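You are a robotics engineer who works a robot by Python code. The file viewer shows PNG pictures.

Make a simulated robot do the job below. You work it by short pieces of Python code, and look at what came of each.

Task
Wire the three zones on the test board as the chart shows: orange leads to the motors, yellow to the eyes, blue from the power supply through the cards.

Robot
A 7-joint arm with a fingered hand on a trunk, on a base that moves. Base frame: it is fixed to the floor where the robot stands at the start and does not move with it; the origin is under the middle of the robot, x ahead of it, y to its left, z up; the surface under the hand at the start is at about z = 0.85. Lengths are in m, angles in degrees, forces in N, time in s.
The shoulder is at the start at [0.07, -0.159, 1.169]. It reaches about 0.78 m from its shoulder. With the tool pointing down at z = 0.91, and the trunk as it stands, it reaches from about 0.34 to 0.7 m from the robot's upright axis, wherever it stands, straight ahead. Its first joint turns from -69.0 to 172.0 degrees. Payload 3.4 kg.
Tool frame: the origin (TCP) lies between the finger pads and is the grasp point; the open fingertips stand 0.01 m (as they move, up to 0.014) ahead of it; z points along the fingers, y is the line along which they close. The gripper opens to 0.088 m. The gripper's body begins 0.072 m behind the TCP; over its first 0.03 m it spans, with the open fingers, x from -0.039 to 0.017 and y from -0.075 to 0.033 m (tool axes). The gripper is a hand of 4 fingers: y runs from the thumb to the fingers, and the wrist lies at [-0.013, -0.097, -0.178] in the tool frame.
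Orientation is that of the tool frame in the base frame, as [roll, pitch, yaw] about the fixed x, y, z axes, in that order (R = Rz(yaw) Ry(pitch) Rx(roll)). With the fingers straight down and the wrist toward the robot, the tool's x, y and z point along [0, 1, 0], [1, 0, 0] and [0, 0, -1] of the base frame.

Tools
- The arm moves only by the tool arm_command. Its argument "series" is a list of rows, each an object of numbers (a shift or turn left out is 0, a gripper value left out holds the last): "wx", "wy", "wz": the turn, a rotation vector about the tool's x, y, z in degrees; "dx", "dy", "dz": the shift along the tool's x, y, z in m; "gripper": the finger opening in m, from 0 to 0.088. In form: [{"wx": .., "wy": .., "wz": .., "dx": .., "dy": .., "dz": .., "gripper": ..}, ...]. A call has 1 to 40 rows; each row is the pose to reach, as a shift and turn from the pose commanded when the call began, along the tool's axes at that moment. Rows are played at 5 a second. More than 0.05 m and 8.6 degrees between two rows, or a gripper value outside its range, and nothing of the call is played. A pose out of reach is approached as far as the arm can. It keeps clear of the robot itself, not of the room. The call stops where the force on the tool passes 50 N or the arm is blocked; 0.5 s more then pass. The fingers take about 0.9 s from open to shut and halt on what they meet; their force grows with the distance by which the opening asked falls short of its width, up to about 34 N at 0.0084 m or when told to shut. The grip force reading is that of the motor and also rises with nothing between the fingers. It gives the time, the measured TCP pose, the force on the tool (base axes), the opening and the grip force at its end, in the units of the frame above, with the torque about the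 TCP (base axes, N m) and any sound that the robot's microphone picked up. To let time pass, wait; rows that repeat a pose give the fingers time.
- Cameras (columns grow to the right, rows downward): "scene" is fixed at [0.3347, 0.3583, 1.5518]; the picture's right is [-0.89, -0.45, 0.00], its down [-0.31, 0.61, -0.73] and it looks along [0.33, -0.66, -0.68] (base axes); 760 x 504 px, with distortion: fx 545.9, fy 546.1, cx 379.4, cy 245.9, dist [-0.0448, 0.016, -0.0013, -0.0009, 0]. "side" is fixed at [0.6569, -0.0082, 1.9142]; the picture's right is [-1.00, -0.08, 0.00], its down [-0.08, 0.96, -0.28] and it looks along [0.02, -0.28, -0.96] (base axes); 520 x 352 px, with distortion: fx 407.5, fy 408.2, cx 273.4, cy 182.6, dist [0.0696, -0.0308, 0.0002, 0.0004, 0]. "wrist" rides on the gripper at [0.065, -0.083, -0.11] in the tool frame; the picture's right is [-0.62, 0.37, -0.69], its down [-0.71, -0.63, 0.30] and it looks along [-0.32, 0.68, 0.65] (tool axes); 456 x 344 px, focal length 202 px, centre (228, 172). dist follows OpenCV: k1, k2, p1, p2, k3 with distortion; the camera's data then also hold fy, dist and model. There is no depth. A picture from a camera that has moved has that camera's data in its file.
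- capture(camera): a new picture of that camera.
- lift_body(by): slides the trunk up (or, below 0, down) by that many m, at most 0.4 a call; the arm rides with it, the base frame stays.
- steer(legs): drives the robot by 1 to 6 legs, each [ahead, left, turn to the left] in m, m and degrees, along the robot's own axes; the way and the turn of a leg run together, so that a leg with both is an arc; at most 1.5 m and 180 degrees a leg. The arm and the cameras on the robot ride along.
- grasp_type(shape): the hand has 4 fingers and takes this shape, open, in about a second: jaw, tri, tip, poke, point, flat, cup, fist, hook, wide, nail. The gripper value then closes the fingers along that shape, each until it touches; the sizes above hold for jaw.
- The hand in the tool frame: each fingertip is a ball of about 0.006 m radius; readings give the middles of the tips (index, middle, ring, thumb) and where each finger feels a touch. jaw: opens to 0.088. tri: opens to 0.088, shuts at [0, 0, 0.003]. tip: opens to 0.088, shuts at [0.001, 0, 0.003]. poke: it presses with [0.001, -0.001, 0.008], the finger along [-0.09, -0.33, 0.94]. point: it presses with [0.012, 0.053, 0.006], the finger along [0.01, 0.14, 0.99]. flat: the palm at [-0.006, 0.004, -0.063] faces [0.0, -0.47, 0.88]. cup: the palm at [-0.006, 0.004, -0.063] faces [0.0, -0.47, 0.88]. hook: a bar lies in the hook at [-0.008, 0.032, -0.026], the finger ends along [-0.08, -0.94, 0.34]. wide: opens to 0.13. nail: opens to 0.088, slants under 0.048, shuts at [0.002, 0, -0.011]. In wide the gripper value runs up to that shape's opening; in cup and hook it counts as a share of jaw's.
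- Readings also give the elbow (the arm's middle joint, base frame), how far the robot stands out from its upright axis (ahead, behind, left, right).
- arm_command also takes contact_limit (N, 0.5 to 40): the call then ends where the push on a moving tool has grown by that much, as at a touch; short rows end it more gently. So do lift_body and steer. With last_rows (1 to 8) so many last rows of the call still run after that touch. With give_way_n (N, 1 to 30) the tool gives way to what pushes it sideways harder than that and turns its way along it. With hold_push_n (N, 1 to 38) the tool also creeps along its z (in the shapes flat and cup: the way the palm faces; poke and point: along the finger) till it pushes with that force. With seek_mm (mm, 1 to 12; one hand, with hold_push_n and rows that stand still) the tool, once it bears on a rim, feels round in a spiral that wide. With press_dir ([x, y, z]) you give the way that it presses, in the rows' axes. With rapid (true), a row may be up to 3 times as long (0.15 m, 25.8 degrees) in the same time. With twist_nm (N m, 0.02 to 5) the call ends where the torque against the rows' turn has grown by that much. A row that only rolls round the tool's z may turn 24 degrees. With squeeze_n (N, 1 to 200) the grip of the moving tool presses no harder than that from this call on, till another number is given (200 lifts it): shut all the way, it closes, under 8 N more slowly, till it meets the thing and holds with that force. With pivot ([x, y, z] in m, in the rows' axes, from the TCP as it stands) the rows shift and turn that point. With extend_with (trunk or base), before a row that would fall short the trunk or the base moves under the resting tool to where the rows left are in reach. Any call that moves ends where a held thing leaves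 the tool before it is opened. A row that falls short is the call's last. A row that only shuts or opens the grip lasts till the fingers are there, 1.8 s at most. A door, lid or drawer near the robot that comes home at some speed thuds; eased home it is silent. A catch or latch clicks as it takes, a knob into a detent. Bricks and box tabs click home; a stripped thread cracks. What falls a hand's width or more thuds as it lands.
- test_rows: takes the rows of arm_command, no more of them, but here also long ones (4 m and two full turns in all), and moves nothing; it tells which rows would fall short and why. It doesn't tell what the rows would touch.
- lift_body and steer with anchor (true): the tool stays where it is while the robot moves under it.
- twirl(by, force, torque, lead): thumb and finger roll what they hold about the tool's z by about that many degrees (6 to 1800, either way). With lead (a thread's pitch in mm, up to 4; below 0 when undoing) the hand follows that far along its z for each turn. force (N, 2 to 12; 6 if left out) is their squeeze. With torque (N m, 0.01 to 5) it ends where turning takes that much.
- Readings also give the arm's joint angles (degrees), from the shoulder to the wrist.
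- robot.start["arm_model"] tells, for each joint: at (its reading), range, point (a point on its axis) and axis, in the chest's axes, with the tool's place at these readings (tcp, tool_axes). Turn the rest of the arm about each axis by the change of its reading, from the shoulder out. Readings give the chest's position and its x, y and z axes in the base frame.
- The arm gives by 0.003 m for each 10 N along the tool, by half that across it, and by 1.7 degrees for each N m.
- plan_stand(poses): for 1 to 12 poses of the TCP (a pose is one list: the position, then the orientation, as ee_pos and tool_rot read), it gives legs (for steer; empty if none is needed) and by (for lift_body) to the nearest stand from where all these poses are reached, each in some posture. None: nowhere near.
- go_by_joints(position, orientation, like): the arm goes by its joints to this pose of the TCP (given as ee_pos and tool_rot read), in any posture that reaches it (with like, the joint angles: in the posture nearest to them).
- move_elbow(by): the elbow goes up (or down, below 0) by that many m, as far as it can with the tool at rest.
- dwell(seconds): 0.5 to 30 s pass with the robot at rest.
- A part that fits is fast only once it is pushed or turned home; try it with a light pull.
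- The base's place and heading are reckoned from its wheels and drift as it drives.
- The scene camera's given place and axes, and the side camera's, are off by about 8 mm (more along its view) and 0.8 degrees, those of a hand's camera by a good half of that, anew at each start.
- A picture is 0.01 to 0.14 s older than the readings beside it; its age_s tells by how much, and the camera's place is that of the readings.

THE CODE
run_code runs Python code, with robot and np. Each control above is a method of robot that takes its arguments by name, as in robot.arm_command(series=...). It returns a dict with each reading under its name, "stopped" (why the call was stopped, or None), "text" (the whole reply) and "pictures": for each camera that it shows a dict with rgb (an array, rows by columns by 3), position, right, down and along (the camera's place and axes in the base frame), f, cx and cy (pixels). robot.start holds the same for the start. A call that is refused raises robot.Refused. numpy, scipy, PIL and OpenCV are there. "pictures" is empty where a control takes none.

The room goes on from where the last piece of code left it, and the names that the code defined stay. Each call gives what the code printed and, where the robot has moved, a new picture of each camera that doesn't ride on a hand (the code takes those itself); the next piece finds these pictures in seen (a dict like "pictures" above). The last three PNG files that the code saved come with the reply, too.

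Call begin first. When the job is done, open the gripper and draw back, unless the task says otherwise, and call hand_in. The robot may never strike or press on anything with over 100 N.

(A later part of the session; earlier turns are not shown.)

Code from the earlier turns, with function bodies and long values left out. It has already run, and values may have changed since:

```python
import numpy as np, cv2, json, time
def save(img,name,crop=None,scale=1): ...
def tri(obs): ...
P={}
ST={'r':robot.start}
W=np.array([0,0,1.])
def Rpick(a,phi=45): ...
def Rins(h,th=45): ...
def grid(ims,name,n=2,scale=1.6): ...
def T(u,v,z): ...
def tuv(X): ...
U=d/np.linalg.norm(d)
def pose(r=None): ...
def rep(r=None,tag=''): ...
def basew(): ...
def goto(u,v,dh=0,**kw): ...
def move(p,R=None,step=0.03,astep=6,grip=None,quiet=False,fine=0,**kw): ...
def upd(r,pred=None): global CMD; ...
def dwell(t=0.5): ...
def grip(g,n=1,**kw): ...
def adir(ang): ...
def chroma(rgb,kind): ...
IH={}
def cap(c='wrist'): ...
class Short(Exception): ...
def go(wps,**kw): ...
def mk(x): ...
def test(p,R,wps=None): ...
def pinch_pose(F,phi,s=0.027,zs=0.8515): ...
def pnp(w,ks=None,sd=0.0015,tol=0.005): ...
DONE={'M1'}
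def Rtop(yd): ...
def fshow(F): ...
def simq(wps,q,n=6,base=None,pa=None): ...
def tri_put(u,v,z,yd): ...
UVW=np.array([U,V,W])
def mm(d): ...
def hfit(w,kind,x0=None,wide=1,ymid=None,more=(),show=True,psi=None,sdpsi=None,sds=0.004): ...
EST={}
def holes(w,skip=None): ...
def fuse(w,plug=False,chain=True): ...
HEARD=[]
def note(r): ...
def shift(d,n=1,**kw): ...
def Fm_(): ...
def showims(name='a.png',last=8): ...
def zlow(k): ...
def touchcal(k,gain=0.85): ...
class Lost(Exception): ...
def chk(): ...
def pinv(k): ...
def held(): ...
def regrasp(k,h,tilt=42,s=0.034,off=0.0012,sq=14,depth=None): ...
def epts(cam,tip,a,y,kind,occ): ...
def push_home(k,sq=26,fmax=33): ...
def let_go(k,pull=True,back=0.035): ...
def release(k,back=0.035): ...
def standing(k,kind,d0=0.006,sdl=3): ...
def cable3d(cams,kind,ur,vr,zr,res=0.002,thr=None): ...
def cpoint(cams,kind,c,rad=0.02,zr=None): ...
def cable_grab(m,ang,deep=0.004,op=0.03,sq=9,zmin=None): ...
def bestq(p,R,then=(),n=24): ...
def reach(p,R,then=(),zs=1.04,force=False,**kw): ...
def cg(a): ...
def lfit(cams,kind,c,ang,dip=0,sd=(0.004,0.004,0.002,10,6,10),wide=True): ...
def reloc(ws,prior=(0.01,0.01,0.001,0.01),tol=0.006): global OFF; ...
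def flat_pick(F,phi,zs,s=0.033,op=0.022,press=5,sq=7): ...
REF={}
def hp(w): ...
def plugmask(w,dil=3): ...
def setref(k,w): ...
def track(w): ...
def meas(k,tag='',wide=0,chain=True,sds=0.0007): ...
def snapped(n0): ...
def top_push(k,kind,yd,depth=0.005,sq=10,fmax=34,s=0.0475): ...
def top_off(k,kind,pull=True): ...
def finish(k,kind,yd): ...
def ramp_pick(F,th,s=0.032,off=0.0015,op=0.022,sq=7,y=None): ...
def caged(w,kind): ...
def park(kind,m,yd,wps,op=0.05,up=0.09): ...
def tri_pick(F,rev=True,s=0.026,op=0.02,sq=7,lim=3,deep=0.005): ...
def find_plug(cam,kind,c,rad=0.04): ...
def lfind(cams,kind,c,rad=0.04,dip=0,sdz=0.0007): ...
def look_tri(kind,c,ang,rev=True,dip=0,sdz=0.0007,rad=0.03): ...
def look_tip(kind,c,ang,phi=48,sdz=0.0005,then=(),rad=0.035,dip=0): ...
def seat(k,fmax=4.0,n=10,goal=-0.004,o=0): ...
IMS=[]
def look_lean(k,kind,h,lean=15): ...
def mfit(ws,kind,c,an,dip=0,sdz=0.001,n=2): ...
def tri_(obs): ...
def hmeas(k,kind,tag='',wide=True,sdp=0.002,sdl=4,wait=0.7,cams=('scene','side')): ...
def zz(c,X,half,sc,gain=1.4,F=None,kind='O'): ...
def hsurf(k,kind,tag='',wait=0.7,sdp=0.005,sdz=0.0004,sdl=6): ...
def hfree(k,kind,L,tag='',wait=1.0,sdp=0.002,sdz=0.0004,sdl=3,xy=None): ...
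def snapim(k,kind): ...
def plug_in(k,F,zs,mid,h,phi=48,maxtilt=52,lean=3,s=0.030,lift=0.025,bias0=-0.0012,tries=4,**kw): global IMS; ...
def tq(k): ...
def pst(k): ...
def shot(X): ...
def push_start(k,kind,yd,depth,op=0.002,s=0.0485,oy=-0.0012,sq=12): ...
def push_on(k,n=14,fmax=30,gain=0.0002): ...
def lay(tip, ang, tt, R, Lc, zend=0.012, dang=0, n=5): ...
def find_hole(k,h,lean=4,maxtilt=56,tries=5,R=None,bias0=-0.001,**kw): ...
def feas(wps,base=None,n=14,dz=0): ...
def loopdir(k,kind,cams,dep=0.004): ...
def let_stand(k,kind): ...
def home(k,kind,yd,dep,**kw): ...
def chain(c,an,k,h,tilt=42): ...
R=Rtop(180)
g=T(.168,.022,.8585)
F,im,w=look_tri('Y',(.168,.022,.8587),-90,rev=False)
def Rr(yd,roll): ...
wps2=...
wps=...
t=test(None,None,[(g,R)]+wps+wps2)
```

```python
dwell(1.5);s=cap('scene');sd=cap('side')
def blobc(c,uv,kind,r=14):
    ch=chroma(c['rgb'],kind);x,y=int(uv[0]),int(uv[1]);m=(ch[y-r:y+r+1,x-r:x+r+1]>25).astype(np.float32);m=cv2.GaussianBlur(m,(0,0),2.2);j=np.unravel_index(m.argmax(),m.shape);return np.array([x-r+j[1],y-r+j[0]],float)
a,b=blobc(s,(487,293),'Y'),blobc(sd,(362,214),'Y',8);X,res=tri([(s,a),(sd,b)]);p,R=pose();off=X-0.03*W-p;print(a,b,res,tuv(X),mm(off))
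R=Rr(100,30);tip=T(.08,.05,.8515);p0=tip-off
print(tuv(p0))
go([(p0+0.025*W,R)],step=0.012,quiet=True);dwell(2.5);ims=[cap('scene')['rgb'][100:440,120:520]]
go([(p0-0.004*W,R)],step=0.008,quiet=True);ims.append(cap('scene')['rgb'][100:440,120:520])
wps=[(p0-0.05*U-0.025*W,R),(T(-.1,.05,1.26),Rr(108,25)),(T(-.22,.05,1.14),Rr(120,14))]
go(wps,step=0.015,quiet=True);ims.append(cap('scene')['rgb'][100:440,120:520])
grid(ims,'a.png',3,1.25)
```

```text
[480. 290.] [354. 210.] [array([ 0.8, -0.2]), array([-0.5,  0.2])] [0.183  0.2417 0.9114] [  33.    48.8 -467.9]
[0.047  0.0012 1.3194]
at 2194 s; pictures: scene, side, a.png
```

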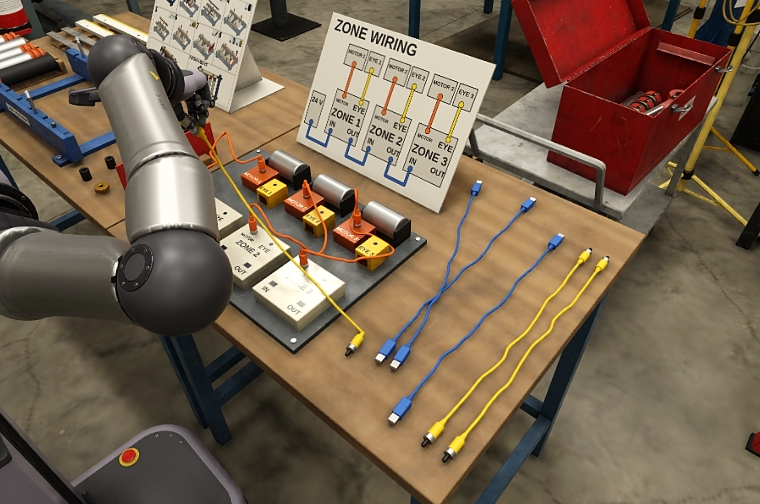

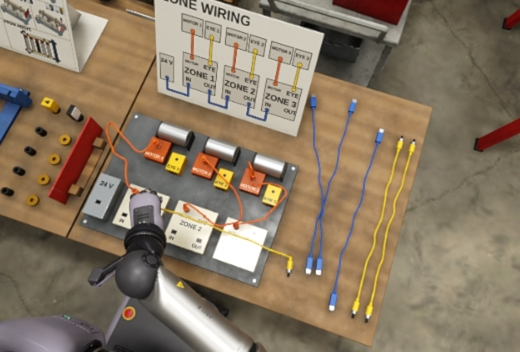

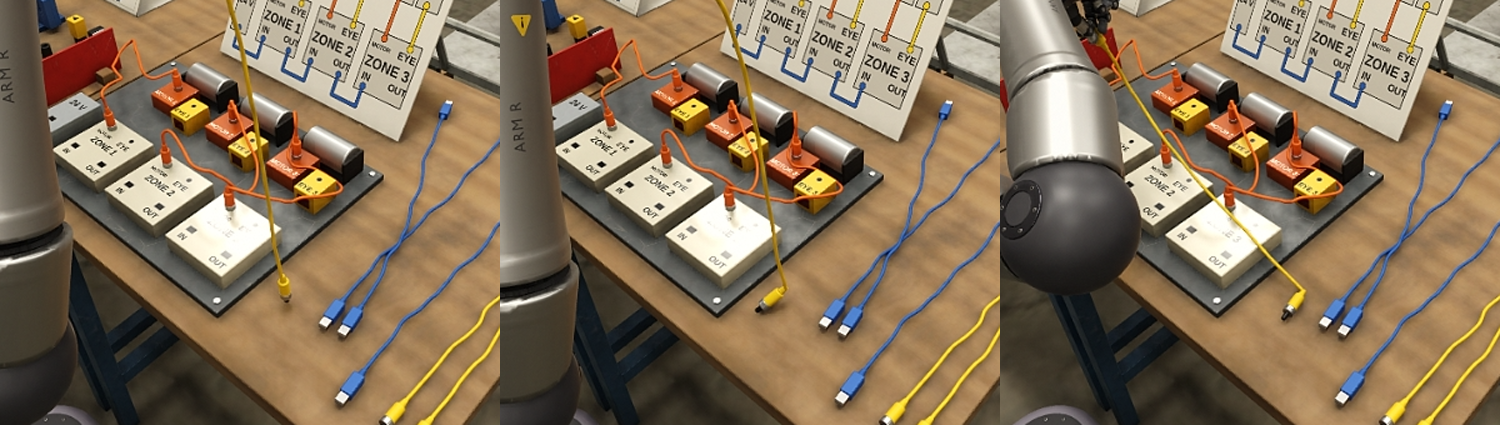

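```python
go([(T(-.29,.05,1.03),Rr(128,5)),(T(-.325,.055,.94),Rtop(130))],step=0.015,quiet=True)
tri_put(-.33,.055,.8912,130)
print(ST['r']['joint angles'])
F,im,w=look_tip('Y',(-.33,.055,.8987),-140)
grid([im],'a.png',1,1.5)
```

```text
[112.7, 37.3, 67.0, 134.8, -118.8, -51.2, 67.4]
found [331.124  -0.343   0.042 210.   ]
Y centre [-0.3393  0.044   0.8986] ang/dip [-151.4    0.3] y [-0.48  0.88  0.  ] sc 182 sg [0.6 0.3 0.5 0.7 1.4 0.1]
at 2206 s; pictures: scene, side, a.png
```

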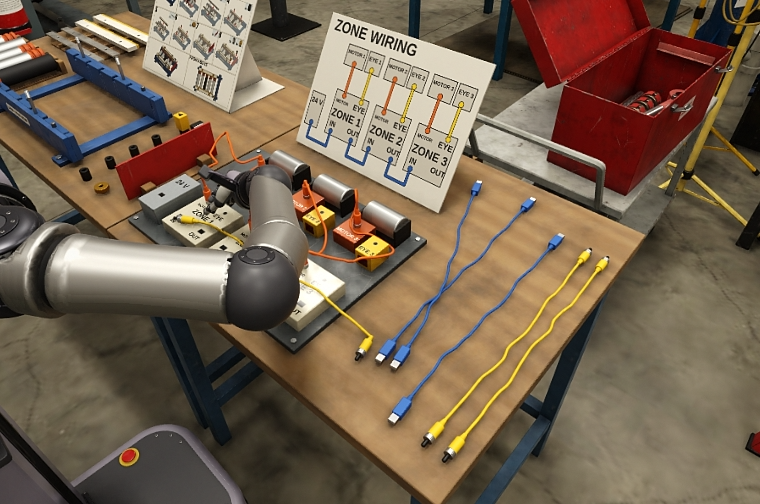

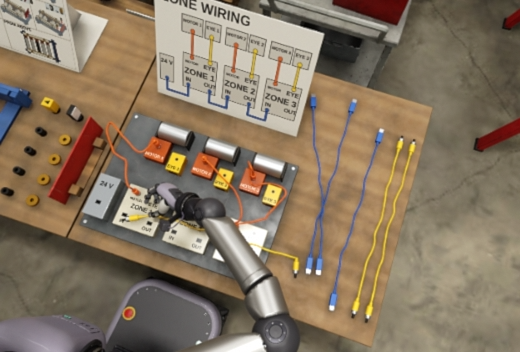

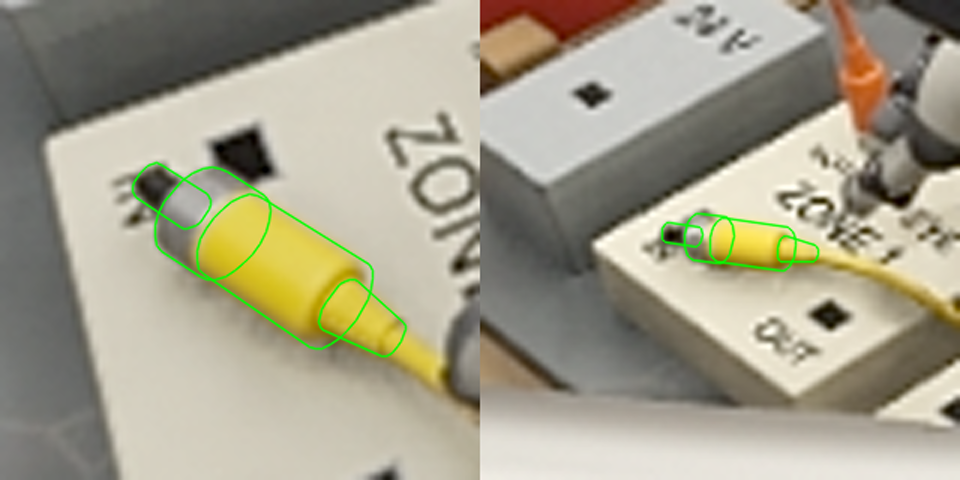

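```python
k='Z1E'
mid=[(T(-.325,.065,.955),Rpick(adir(-125),22)),(T(-.315,.08,.965),Rpick(adir(-95),0)),(T(-.31,.095,.965),Rins(adir(100),25))]
ok=plug_in(k,F,.8912,mid,h=100)
```

```text
Y centre [-0.3388  0.043   0.8987] ang/dip [-153.1    0.8] y [-0.45  0.89  0.  ] sc 152 sg [0.5 0.3 0.5 1.  1.4 0.1]
tips above surface [7.  6.3] touch [True, False, False, True] [-0.4, -0.5, 3.6] lateral -2.0
hand [30.8  2.2 40.1  3.   0.3  0. ] sc 157
  w 0.0096 gf 6.8
hand [30.7  2.5 39.6  1.7  0.1  0. ] sc 157
hand [31.7  1.7 45.6  3.6 -0.1 -0. ] sc 134
 hover tip [-0.8  0.4  9. ] lean [-1.  3.] h [31.7  1.3 45.7  3.3 -0. ] sc136 F [ 0.2 -0.   0.2] gf 2.9 5 ncc0.00
 over  tip [ 2.  -0.6  5.2] lean [-1.  3.] h [31.7  1.3 45.8  3.5 -0. ] sc137 F [-0.5 -0.1 -0.1] gf 2.7 5 ncc0.95
 over  tip [ 1.1 -1.   3.7] lean [-1.  3.] h [31.8  1.3 45.9  3.4 -0. ] sc124 F [-0.1 -0.  -0.5] gf 2.5 5 ncc0.95
 poke  tip [ 1.8 -1.5 -1.2] lean [-1.  4.] h [31.4  0.7 47.   3.5 -0. ] sc109 F [-0.3 -0.3 -0.5] gf 3.1 5 ncc0.93
 more  tip [ 0.7 -0.2 -1.6] lean [-0.  0.] h [30.8  0.3 43.1  3.5 -0. ] sc115 F [-0.4 -0.3  1.6] gf 3.2 5 ncc0.92
 seat  tip [ 0.7 -0.5 -1.7] lean [1. 1.] h [30.4  1.2 43.2  4.4 -0. ] sc103 F [-0.2 -0.   3. ] gf 6.9 5 ncc0.91
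 seat  tip [ 0.9 -0.9 -2.3] lean [-0.  0.] h [30.   1.7 43.2  3.8 -0. ] sc103 F [-0.1  0.3  3.7] gf 7.0 5 ncc0.90
 seat  tip [ 0.4 -0.3 -3.5] lean [-1.  0.] h [30.3  1.6 42.8  3.4 -0. ] sc107 F [ 0.8 -0.2  3.3] gf 7.1 5 ncc0.91
 seat  tip [ 0.6 -0.8 -3.8] lean [-1.  2.] h [30.1  1.5 45.1  3.4 -0. ] sc108 F [0.6 0.3 4.8] gf 7.4 5 ncc0.91
found True
 t 2231.2 uvz [-0.3077  0.107   0.919 ] Fuvw [0.1 0.3 5.3] w 0.0101 gf 7.4 q [  96   50   68  131 -134  -30  -14]   {'mean force': [-0.67, -0.14, 4.75], 'touch': [[0.0009, 0.0064, 0.003], None, None, [0.0015, -0.0075, 0.0021]]}
at 2231 s; pictures: scene, side, b.png
```

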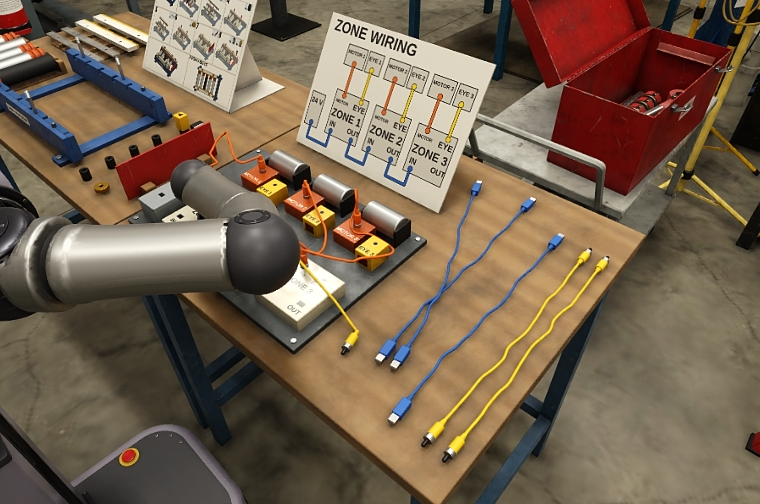

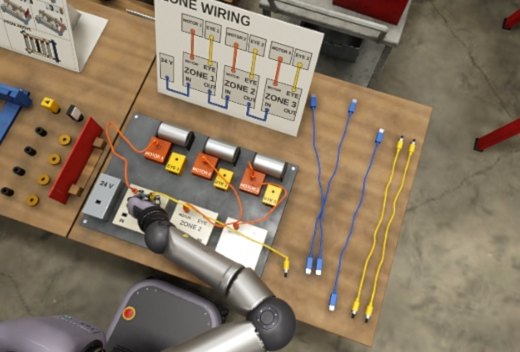

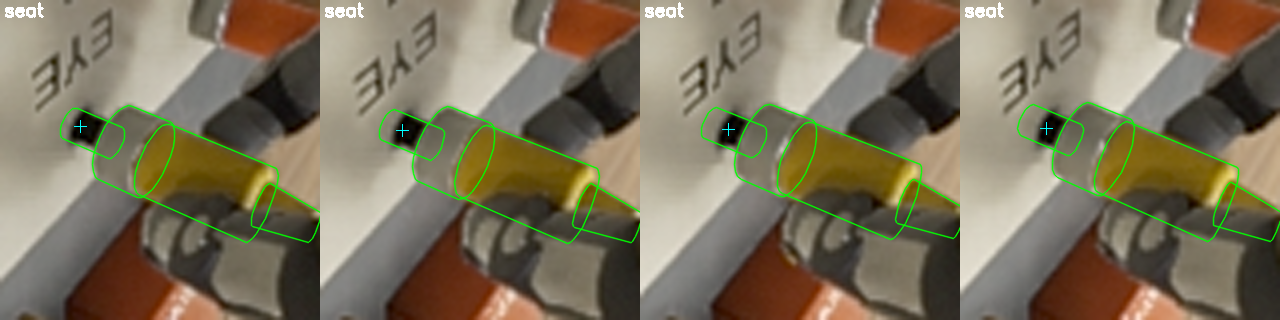

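```python
e=seat(k,fmax=6.0,n=3,goal=-0.0045)
w=cap();sd=cap('side');save(w['rgb'],'a.png',None,2);save(sd['rgb'],'b.png',(90,160,310,290),5)
```

```text
seat  tip [-1.3  1.  -4.8] lean [-0. -3.] h [29.3  1.6 39.9  3.1 -0. ] sc104 F [0.9 0.5 6.1] gf 6.6 3 ncc0.00
at 2232 s; pictures: scene, side, a.png, b.png
```

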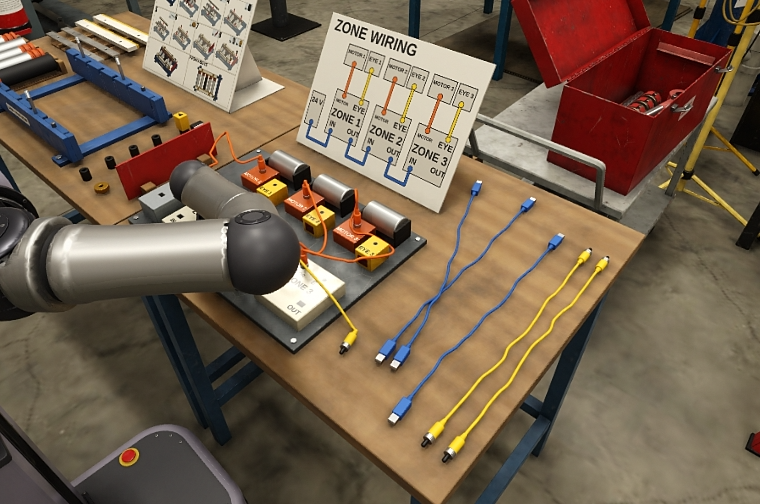

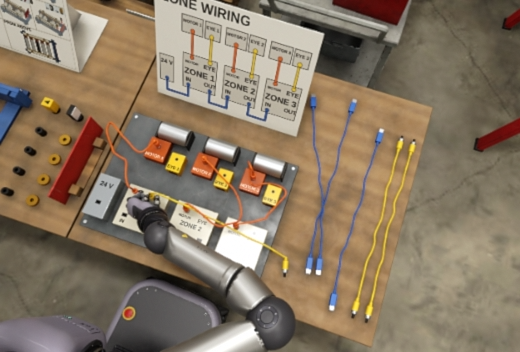

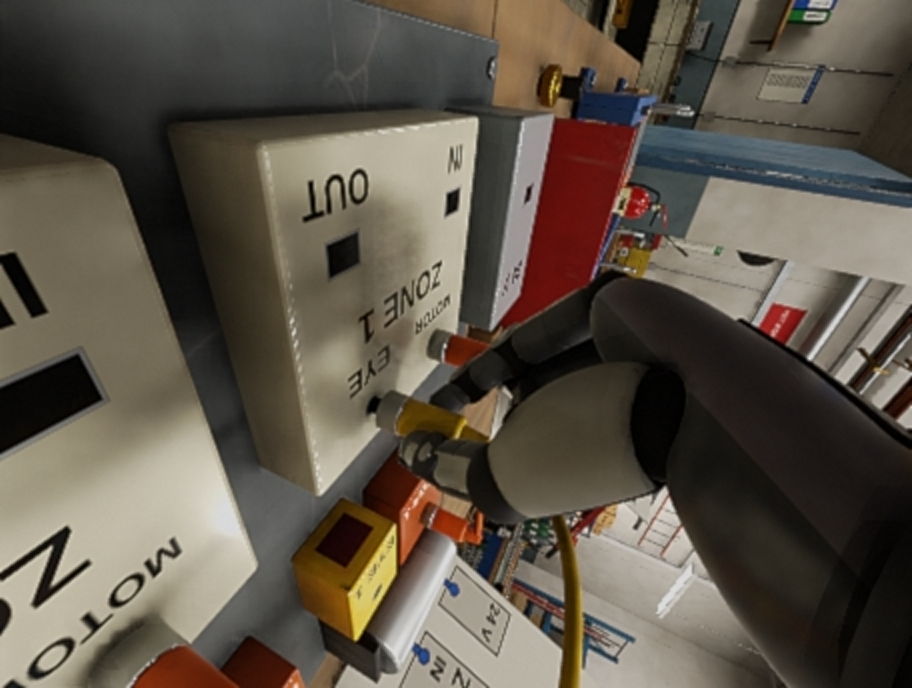

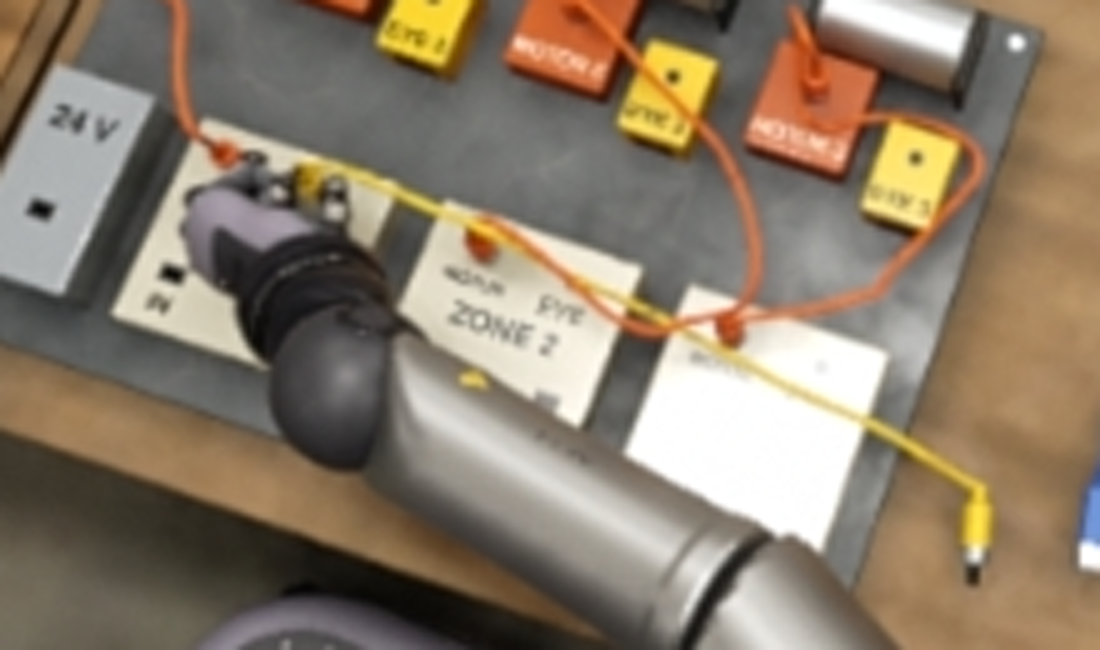

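```python
dep,az,L=let_stand(k,'Y')
```

```text
Z1E tip [-0.2 -0.1 -5. ] top leans (u,v) [-2.9  1.1] sc 158 sg [0.3 0.3 0.7 1.4 1.9 0.1]
cable [[0, 0, 45]]
az 0 L 0
at 2246 s; pictures: scene, side, a.png
```

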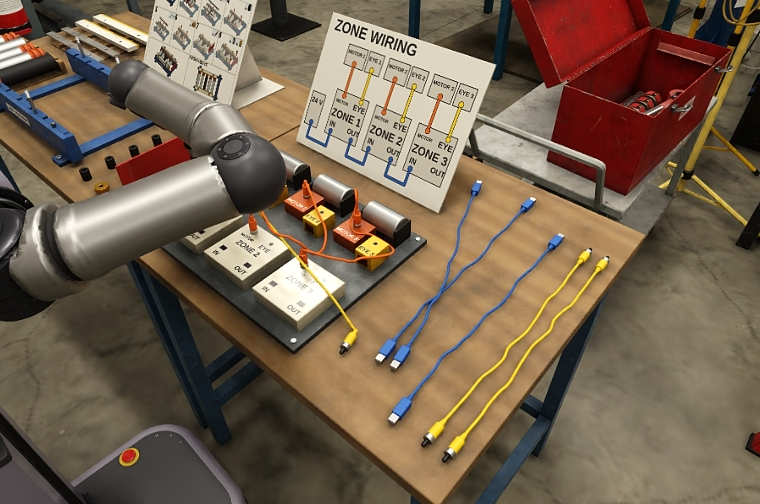

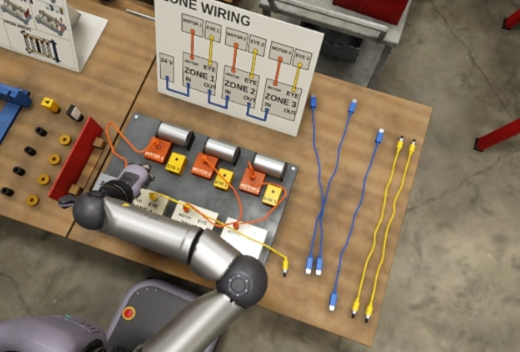

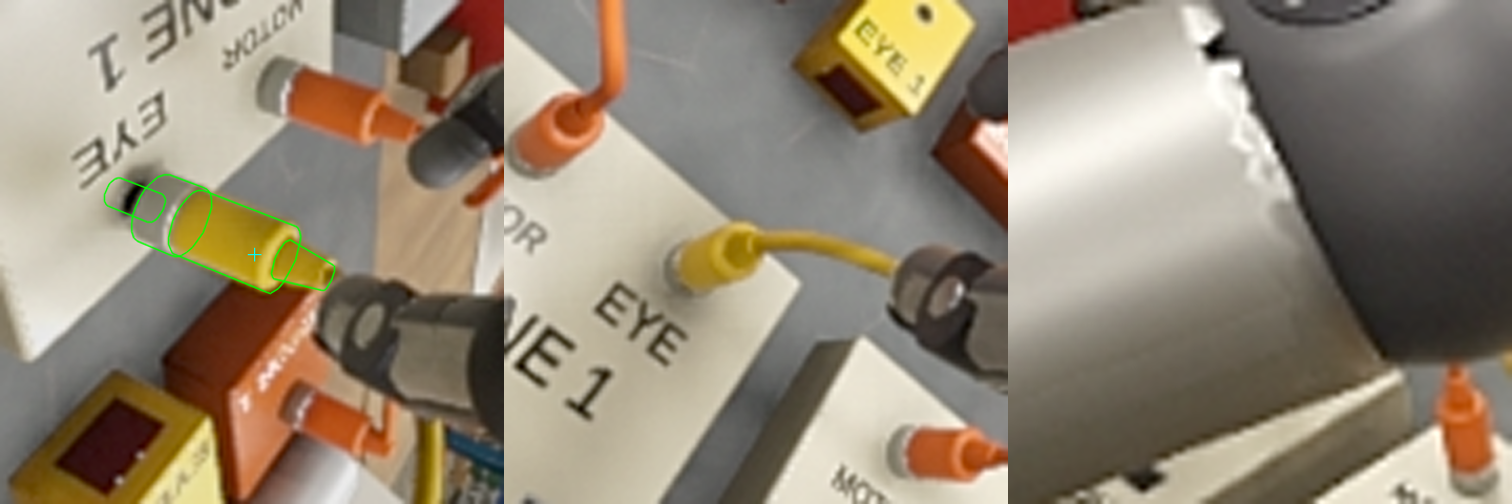

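```python
def push_on(k,n=14,fmax=30,gain=0.0002):
    n0=len(HEARD)
    for i in range(n):
        f=Fm_();shift(np.clip(UVW.T@(f*[1,1,0])*gain,-0.0005,0.0005)-0.0025*W,2);note(dwell(0.5));pst(k)
        if snapped(n0):
            DONE.add(k);print('SNAP')
            if Fm_()[2]<13: shift(-0.0025*W,2);note(dwell(0.5));pst(k)
            return True
        f=Fm_()
        if f[2]>fmax or pose()[0][2]-P[k][2]<0.03 or np.linalg.norm(f[:2])>3.5: return False
    return False
ok=home(k,'Y',103,dep)
```

```text
at plug [-0.6 -0.1  0.1] 3 None None [ 0.3 -0.1  0.2]
  z 47.2 [0.4 0. ] [0.7 0.3 1.8] M [-71.  45. -20.] 1.7 tips y [7.9, 3.8, -5.3, -6.3] [[5, 4, 5], None, None, [4, -2, 3]]
  z 44.3 [-0.8 -1.2] [0.4 0.4 2.4] M [-58.  23.  10.] 0.9 tips y [8.0, 4.4, -6.1, -6.8] [[6, 4, 4], None, None, [2, -1, 4]]
  z 43.4 [ 0.2 -1. ] [0.5 0.5 4.4] M [36. 60. -9.] 0.9 tips y [8.0, 4.4, -6.1, -6.8] [[6, 4, 3], [-4, 2, 8], None, [2, -2, 4]]
  z 43.6 [-1. -1.] [0.4 0.9 7.6] M [-15.  38.  20.] 0.7 tips y [6.3, 4.1, -6.1, -6.8] [[5, 4, 5], [-4, 1, 8], None, [2, -3, 4]]
  z 42.8 [-0.6 -0.9] [ 1.1  0.8 10.9] M [-27.  -1.  10.] 0.9 tips y [6.3, 3.8, -6.1, -8.4] [[6, 4, 6], [-5, 1, 8], None, [1, -4, 4]]
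  z 40.5 [-1.2 -1.5] [ 0.5  0.5 11.5] M [-27. 133. -29.] 0.2 tips y [6.9, 3.8, -6.1, -7.1] [[7, 6, 7], [-4, 2, 8], None, [0, -4, 6]]
  z 40.1 [-0.1 -0.1] [ 0.4  0.5 16.3] M [ 10.  81. -10.] 1.1 tips y [6.7, 3.8, -6.1, -7.1] [[7, 6, 7], [-4, 2, 8], None, [0, -5, 6]]
  z 39.2 [-0.3 -0.5] [ 0.3 -0.1 19.9] M [27. 68. 20.] 0.7 tips y [6.7, 3.8, -6.1, -7.1] [[7, 6, 7], [-4, 2, 8], None, [0, -6, 6]]
   HEARD snap
  z 36.1 [0.2 0.5] [ 0.3  1.1 20.7] M [  6. 120.  -0.] 0.2 tips y [6.7, 3.8, -6.1, -7.1] [[7, 6, 6], [-5, 1, 9], None, [0, -5, 6]]
SNAP
   pull [ 0.7  1.2 -3. ]
Z1E tip [-0.3  0.2 -9.3] top leans (u,v) [-2.   1.2] sc 77 sg [0.2 0.3 0.9 0.6 0.8 0.1]
home True ['M1', 'M2', 'M3', 'Z1E', 'Z1M', 'Z2M', 'Z3M']
at 2279 s; pictures: scene, side, a.png
```

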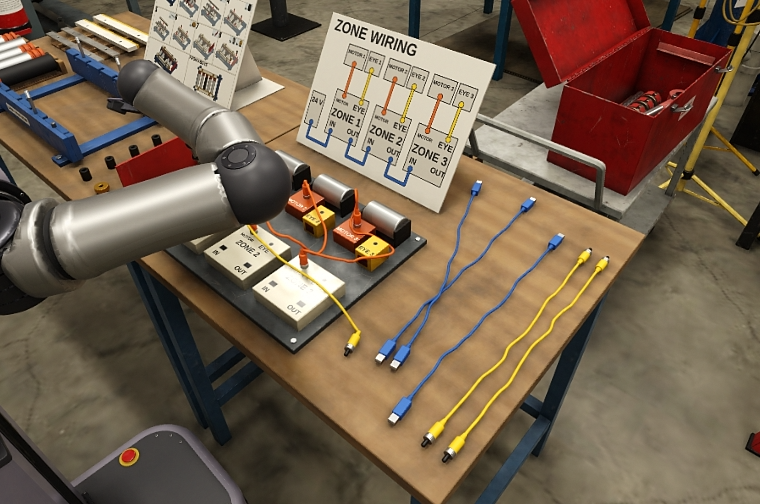

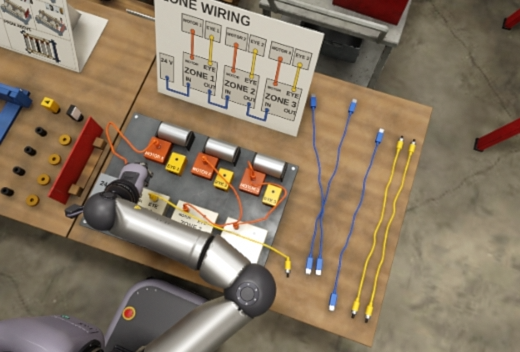

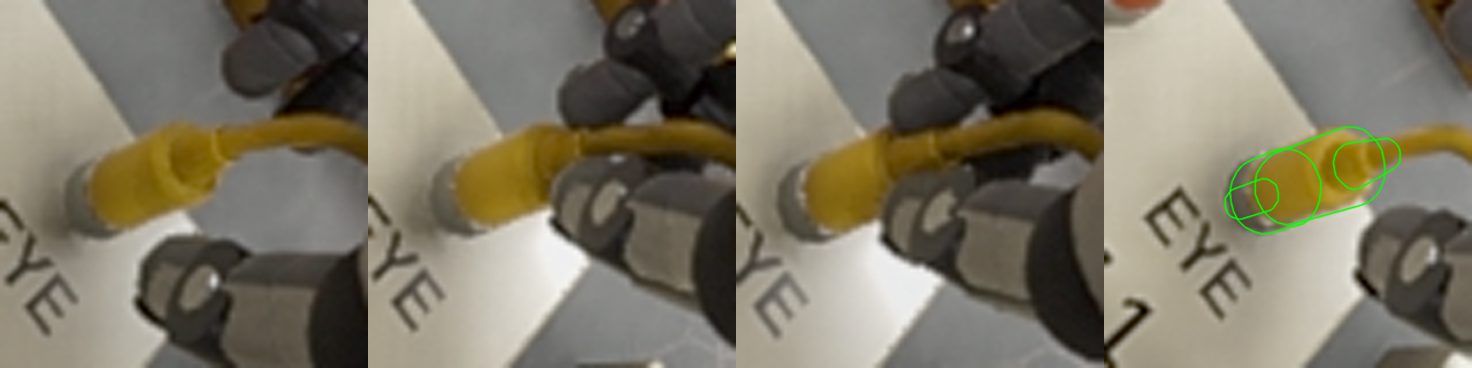

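```python
def carry(k,F,zs,mid,h,phi=48,maxtilt=52,s=0.030,lift=0.025,**kw):
    global IMS
    IMS=[];kind=F['kind'];REF.clear()
    g,Rp=pinch_pose(F,phi,s,zs)
    CW=[(g+lift*W,Rp)]+mid+[(P[k]+0.06*W,Rins(adir(h),42))]
    if ST['r']['shape']!='tip': upd(robot.grasp_type(shape='tip'))
    grip(0.022,1);rest=[(g,Rp)]+CW+[(P[k]+0.025*W,Rins(adir(h),maxtilt))]
    reach(g+0.035*W,Rp,rest);t=test(None,None,rest)
    if not t.startswith('every'): print(t);return False
    F1,im=flat_pick(F,phi,zs,s=s,**kw)
    if F1 is None or not held(): save(im,'a.png');print('no grasp');return False
    try:
        go([(g+0.012*W,Rp)],quiet=True,step=0.006);dwell(0.5);hfit(cap(),kind);chk();IMS.append(dict(IH,k=k,tag='lift'))
        if IH['h'][0]>0.0345 or IH['h'][1]<-0.002:
            print('poor hold: put back');move(g+0.001*W,Rp,step=0.005,quiet=True,contact_limit=2);grip(0.022,2);move(g+0.035*W,Rp,quiet=True);showims('b.png',4);return False
        go(CW,quiet=True,step=0.025,astep=7);dwell(0.5);w=cap();hfit(w,kind);chk();save(w['rgb'],'a.png',None,1.6);return True
    except (Lost,Short) as e: print('EXC',e);rep();return False
def insert(k,h,lean=3,maxtilt=52,bias0=-0.001,tries=4):
    ok=False
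    try: ok=find_hole(k,h,lean=lean,maxtilt=maxtilt,tries=tries,bias0=bias0);print('found',ok)
    except (Lost,Short) as e: print('EXC',e)
    REF.clear();showims('b.png',4 if ok else 8);rep();return ok
k='E1'
mid=[(T(.04,.05,.97),Rpick(adir(-90),35)),(T(-.05,.04,1.09),Rpick(adir(-90),5)),(T(-.2,.08,1.17),Rins(adir(90),25)),(T(-.35,.17,1.15),Rins(adir(85),35)),(T(-.39,.21,1.08),Rins(adir(80),38)),(T(-.32,.225,1.0),Rins(adir(78),40))]
g=T(.07,.065,.8585);ch=[(g+0.035*W,Rpick(adir(-85),48)),(g,Rpick(adir(-85),48))]+mid+[(P[k]+0.025*W,Rins(adir(75),45))]
print(feas(ch,None,30))
reach(T(.06,.09,1.0),Rtop(185),ch,grip=0.022,force=True)
F,im,w=look_tip('Y',(.07,.06,.8587),-85);grid([im],'a.png',1,1.4)
print(test(None,None,ch)[:200])
```

```text
(-9, None)
posture [ 146.   25.  -26.   78. -157.   88.   41.] margin -1
Traceback (most recent call last):
  File "code257", line 28, in <module>
    F,im,w=look_tip('Y',(.07,.06,.8587),-85);grid([im],'a.png',1,1.4)
           ~~~~~~~~^^^^^^^^^^^^^^^^^^^^^^^^^
  File "code176", line 24, in look_tip
    reach(g+0.035*W-0.03*adir(ang),R,[(g,R)]+list(then),grip=0.022);dwell(0.5);w=fuse(cap(),chain=False)
    ~~~~~^^^^^^^^^^^^^^^^^^^^^^^^^^^^^^^^^^^^^^^^^^^^^^^^^^^^^^^^^^
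  File "code147", line 11, in reach
    if not o: raise Short('no posture')
              ^^^^^^^^^^^^^^^^^^^^^^^^^
Short: no posture
at 2285 s; pictures: scene, side
```

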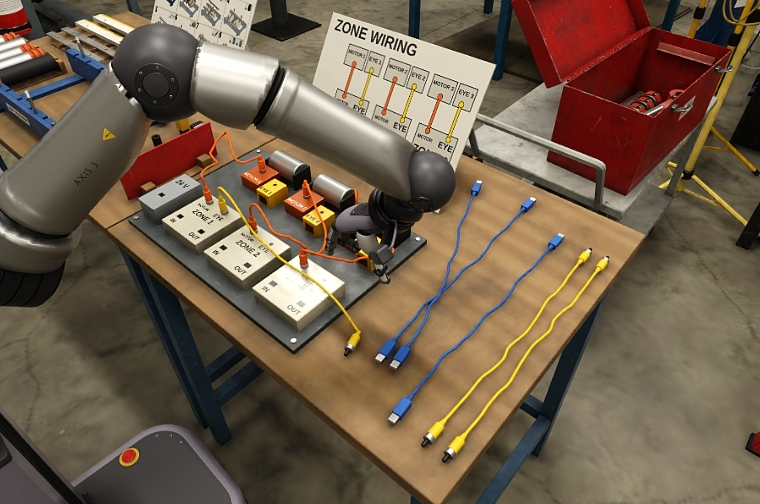

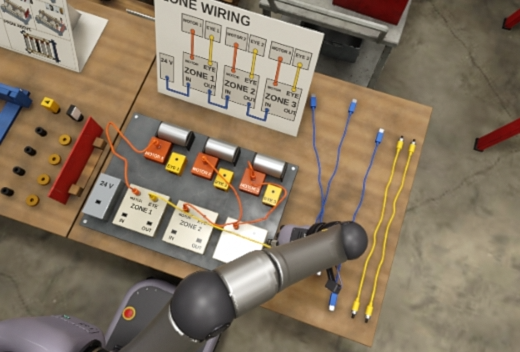

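```python
for base in [(-.25,-.32),(-.2,-.32),(-.15,-.32),(-.1,-.32),(-.05,-.32)]:
    out=[]
    for n in (2,4,6,len(ch)): out.append(round(feas(ch[:n],base,16)[0]))
    print(base,out,'E1 only',round(feas(ch[-2:],base,16)[0]),round(feas([(P[k]+0.08*W,Rins(adir(95),40)),(P[k]+0.025*W,Rins(adir(95),45))],base,16)[0]))
```

```text
(-0.25, -0.32) [6, 5, 4, 1] E1 only 14 40
(-0.2, -0.32) [14, 12, 11, 5] E1 only 14 31
(-0.15, -0.32) [19, 9, 15, 11] E1 only -9 1
(-0.1, -0.32) [25, 23, 16, 6] E1 only -9 -9
(-0.05, -0.32) [29, 28, 5, -1] E1 only -9 -9
at 2285 s; pictures: none, as the robot has not moved
```

```python
goto(-.2,-.32)
def relocate(pts=((-.06,.07,1.03,150),(-.2,.07,1.05,120))):
    ws=[]
    for u,v,z,yd in pts:
        reach(T(u,v,z),Rtop(yd));dwell(0.5);ws.append(cap())
    reloc(ws);EST.clear();b=basew();print('base',tuv([b[0],b[1],0]),b[2])
relocate(((.02,.09,1.03,170),(-.14,.06,1.05,140)))
```

```text
base [-0.2038 -0.3168  0.    ] -107.99917834562389 None
posture [128.  61.  68. 134. -80. -52.  20.] margin 10
reloc 10 rms 0.52 d [ 1.3 -0.2  0. ] dyaw 0.29
base [-0.2001 -0.3171  0.    ] -107.71044896181554
at 2294 s; pictures: scene, side
```

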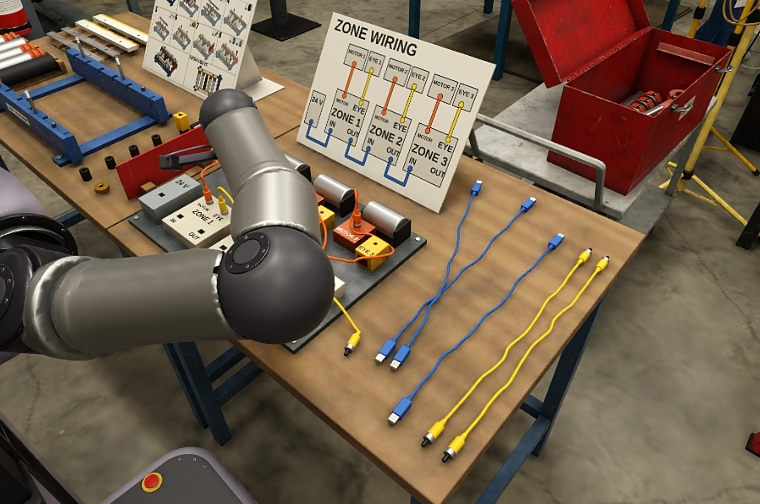

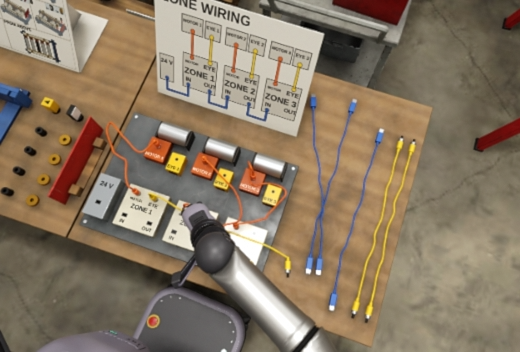

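```python
k='E1';h=80
mid=[(T(.04,.05,.97),Rpick(adir(-90),35)),(T(-.05,.04,1.09),Rpick(adir(-90),5)),(T(-.2,.08,1.17),Rins(adir(92),25)),(T(-.33,.17,1.15),Rins(adir(95),35)),(T(-.37,.21,1.08),Rins(adir(95),38)),(T(-.32,.225,1.0),Rins(adir(85),40))]
g=T(.07,.065,.8585);ch=[(g+0.035*W,Rpick(adir(-85),48)),(g,Rpick(adir(-85),48))]+mid+[(P[k]+0.025*W,Rins(adir(h),45))]
reach(T(.06,.09,1.0),Rtop(185),ch,grip=0.022)
F,im,w=look_tip('Y',(.07,.06,.8587),-85);save(im,'b.png',None,1.3)
t=test(None,None,ch);print(t[:200])
if t.startswith('every') and F['sc']>100: ok=carry(k,F,.8515,mid,h,maxtilt=48)
```

```text
found [303.475   0.07    0.058 294.   ]
Y centre [0.0703 0.0612 0.8591] ang/dip [-72.5   1.1] y [-0.95 -0.3   0.  ] sc 166 sg [0.3 0.5 0.5 1.1 1.6 0.1]
every row is in reach
Y centre [0.0715 0.0616 0.8593] ang/dip [-72.9   1.7] y [-0.96 -0.29  0.  ] sc 139 sg [0.3 0.4 0.5 1.  1.4 0.1]
tips above surface [5.  5.9] touch [True, False, False, True] [-0.7, 0.3, 4.8] lateral -0.7
hand [30.6  1.4 51.7  2.7  0.2  0. ] sc 112
  w 0.0027 gf 6.6
hand [30.6  1.1 43.8  3.6  0.1  0. ] sc 136
hand [30.   0.9 39.3  2.1  0.1 -0. ] sc 154
at 2317 s; pictures: scene, side, b.png, a.png
```

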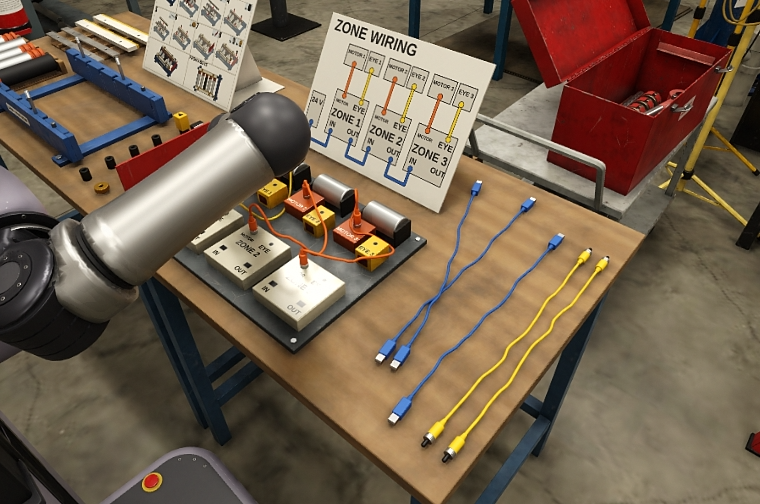

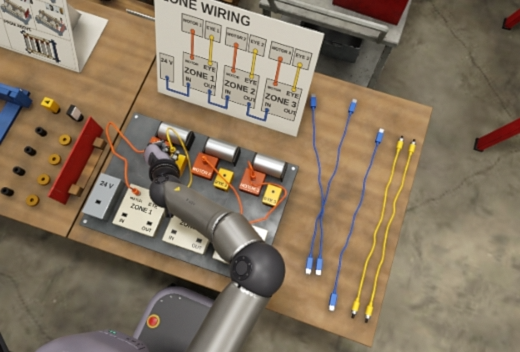

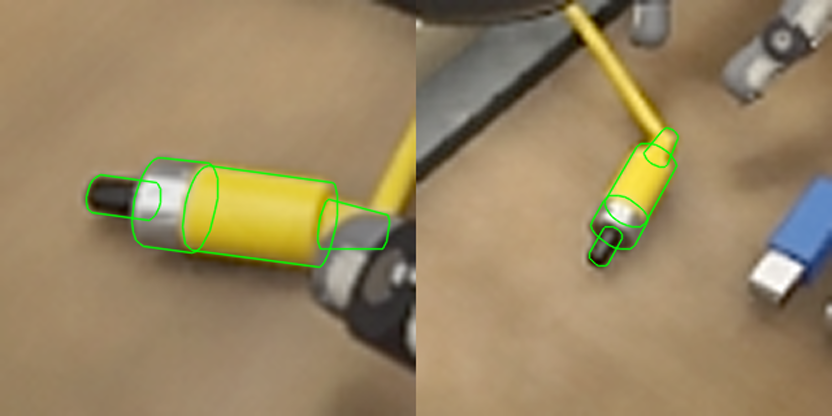

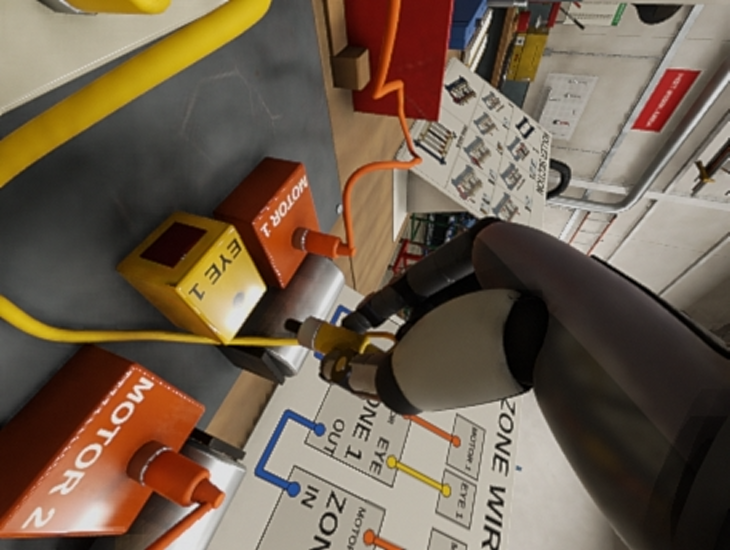

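```python
ok=insert(k,h,maxtilt=48)
```

```text
hover tip [ 1.   0.1 10.1] lean [-0.  4.] h [30.1  0.6 40.4  1.3 -0. ] sc128 F [ 0.  -0.1  0.1] gf 3.9 0 ncc0.00
   no hole for ref
 over  tip [ 0.7 -0.9  4.1] lean [0. 4.] h [30.   0.8 40.1  1.5 -0. ] sc148 F [0.4 0.  0.3] gf 3.4 0 ncc0.00
 poke  tip [-0.2  1.2 -1.2] lean [-1. -0.] h [30.   1.3 36.4  1.4 -0. ] sc140 F [ 0.2 -0.2  0.4] gf 3.2 0 ncc0.00
 more  tip [-0.7  1.7 -1.6] lean [-1. -0.] h [29.7  1.2 36.3  1.4 -0. ] sc141 F [ 0.2 -0.1  0.7] gf 3.2 0 ncc0.00
 more  tip [-0.9  3.  -2.8] lean [-1. -4.] h [30.1  1.4 32.6  1.4 -0. ] sc144 F [-0.4  0.1  3.2] gf 6.9 0 ncc0.00
   bias 2.0
 lift  tip [-0.8 -1.2  5.2] lean [0. 4.] h [30.8  1.3 40.6  1.5 -0. ] sc143 F [-0.2 -0.4  0.1] gf 2.9 0 ncc0.00
 over  tip [-0.3  2.3  1.7] lean [-0.  3.] h [30.7  0.8 39.8  1.5 -0. ] sc156 F [ 0.2 -0.1 -0.1] gf 2.6 0 ncc0.00
 poke  tip [ 0.3  6.7 -0.6] lean [-2. -5.] h [30.8  0.6 31.2  1.4 -0. ] sc168 F [-0.1 -0.2  2.1] gf 6.2 0 ncc0.00
   bias 1.7
 lift  tip [-0.5  3.8  7.3] lean [-1.  0.] h [30.   0.5 36.8  1.3 -0. ] sc134 F [-0.3  0.1 -0.3] gf 3.0 0 ncc0.00
 over  tip [-1.2  1.8  2.2] lean [-1.  0.] h [30.   0.7 37.   1.3 -0. ] sc158 F [0.  0.1 0.1] gf 2.6 0 ncc0.00
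 poke  tip [-0.2  2.1  1.1] lean [-1. -0.] h [29.6  0.7 36.2  1.3 -0. ] sc160 F [-0.7  0.   1. ] gf 3.1 0 ncc0.00
 more  tip [-1.2  2.7  0.6] lean [-1. -1.] h [29.5  0.2 35.6  1.3 -0. ] sc154 F [-0.4  0.2  2.7] gf 6.9 0 ncc0.00
   bias -0.1
 lift  tip [-1.2  2.   6.5] lean [-1.  0.] h [30.2  0.3 36.7  1.4 -0. ] sc137 F [-0.5 -0.3 -0.1] gf 3.2 0 ncc0.00
 over  tip [-0.2  0.4  3.2] lean [-1. -1.] h [30.2  0.4 35.8  1.3 -0. ] sc156 F [-0.  -0.1  0.1] gf 3.6 0 ncc0.00
 poke  tip [-0.1  0.4 -2. ] lean [-1. -2.] h [29.7  0.9 34.1  1.4 -0. ] sc139 F [-0.7 -0.4  0.2] gf 3.4 0 ncc0.00
 seat  tip [-0.7 -0.1 -2.8] lean [-0. -0.] h [29.4  0.1 36.4  1.8 -0. ] sc127 F [-1.5  0.   2.8] gf 7.2 0 ncc0.00
 seat  tip [ 0.6 -2.3 -2.3] lean [0. 3.] h [28.7  0.3 39.6  1.8 -0. ] sc122 F [-1.1  0.5  4.4] gf 6.6 0 ncc0.00
 seat  tip [ 0.6 -3.5 -3.3] lean [1. 4.] h [28.4  1.3 40.4  1.9  0. ] sc116 F [-1.2 -0.   3.6] gf 7.2 0 ncc0.00
 seat  tip [ 0.4 -3.5 -3.4] lean [1. 4.] h [28.6  1.6 40.8  1.8  0. ] sc118 F [-1.3  0.   2.7] gf 7.2 0 ncc0.00
 seat  tip [-0.  -1.5 -3.5] lean [0. 3.] h [28.6  1.5 39.5  2.  -0. ] sc113 F [-0.6 -1.1  3.1] gf 6.8 0 ncc0.00
 seat  tip [-0.5 -0.3 -3. ] lean [0. 3.] h [28.1  1.  39.1  1.9 -0. ] sc121 F [ 0.  -0.9  5.5] gf 7.0 0 ncc0.00
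 seat  tip [-0.8 -0.3 -3.2] lean [0. 3.] h [28.2  0.7 39.5  1.9 -0. ] sc125 F [-0.6 -0.3  6. ] gf 6.9 0 ncc0.00
found True
 t 2347.9 uvz [-0.2995  0.2268  0.924 ] Fuvw [-0.5 -0.1  5.9] w 0.0018 gf 6.9 q [ 111   10   53   97 -132  -25   29]   {'mean force': [0.64, 0.22, 6.03], 'touch': [[0.0002, 0.0052, 0.0038], None, None, [-0.0018, -0.0094, 0.0027]]}
at 2348 s; pictures: scene, side, b.png
```

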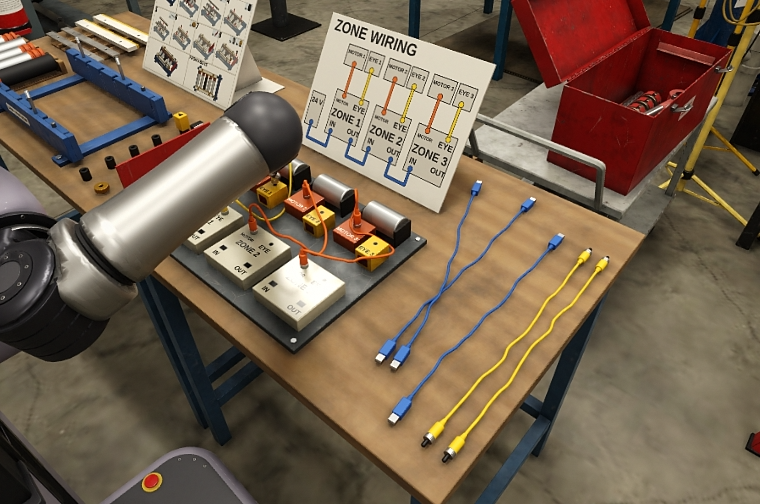

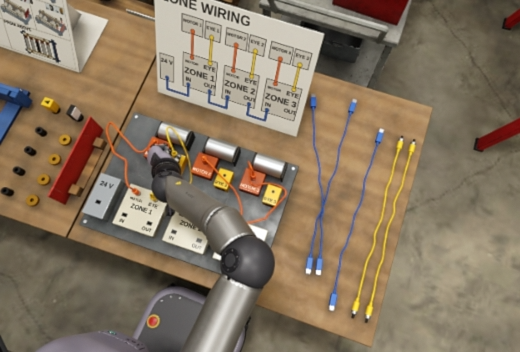

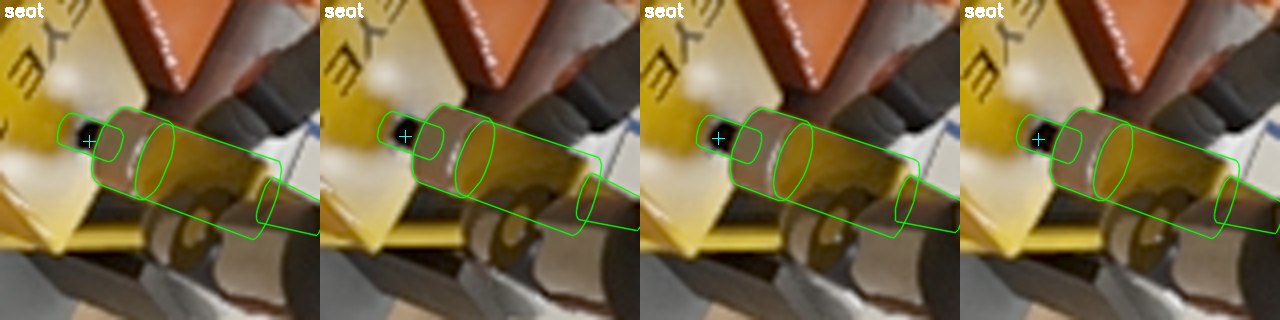

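```python
e=seat(k,fmax=6.5,n=2,goal=-0.0045)
dep,az,L=let_stand(k,'Y')
```

```text
seat  tip [-0.2  1.2 -3.7] lean [-0. -1.] h [27.8  0.5 35.6  1.8 -0. ] sc122 F [-0.2 -0.4  7.1] gf 7.6 0 ncc0.00
 seat  tip [-0.3 -0.5 -5. ] lean [-0. -0.] h [28.1  0.8 36.6  1.6 -0. ] sc110 F [-0.9 -0.3  6.8] gf 7.0 0 ncc0.00
E1 tip [-0.2 -0.1 -5.8] top leans (u,v) [-0.8 -1.7] sc 157 sg [0.2 0.3 0.7 0.7 1.8 0.1]
cable [[0, 0, 44], [-5, 7, 46], [-9, 13, 50], [-13, 17, 54], [-17, 21, 58], [-21, 27, 62], [-25, 33, 62], [-29, 39, 62]]
az 127 L 49
at 2362 s; pictures: scene, side, a.png
```

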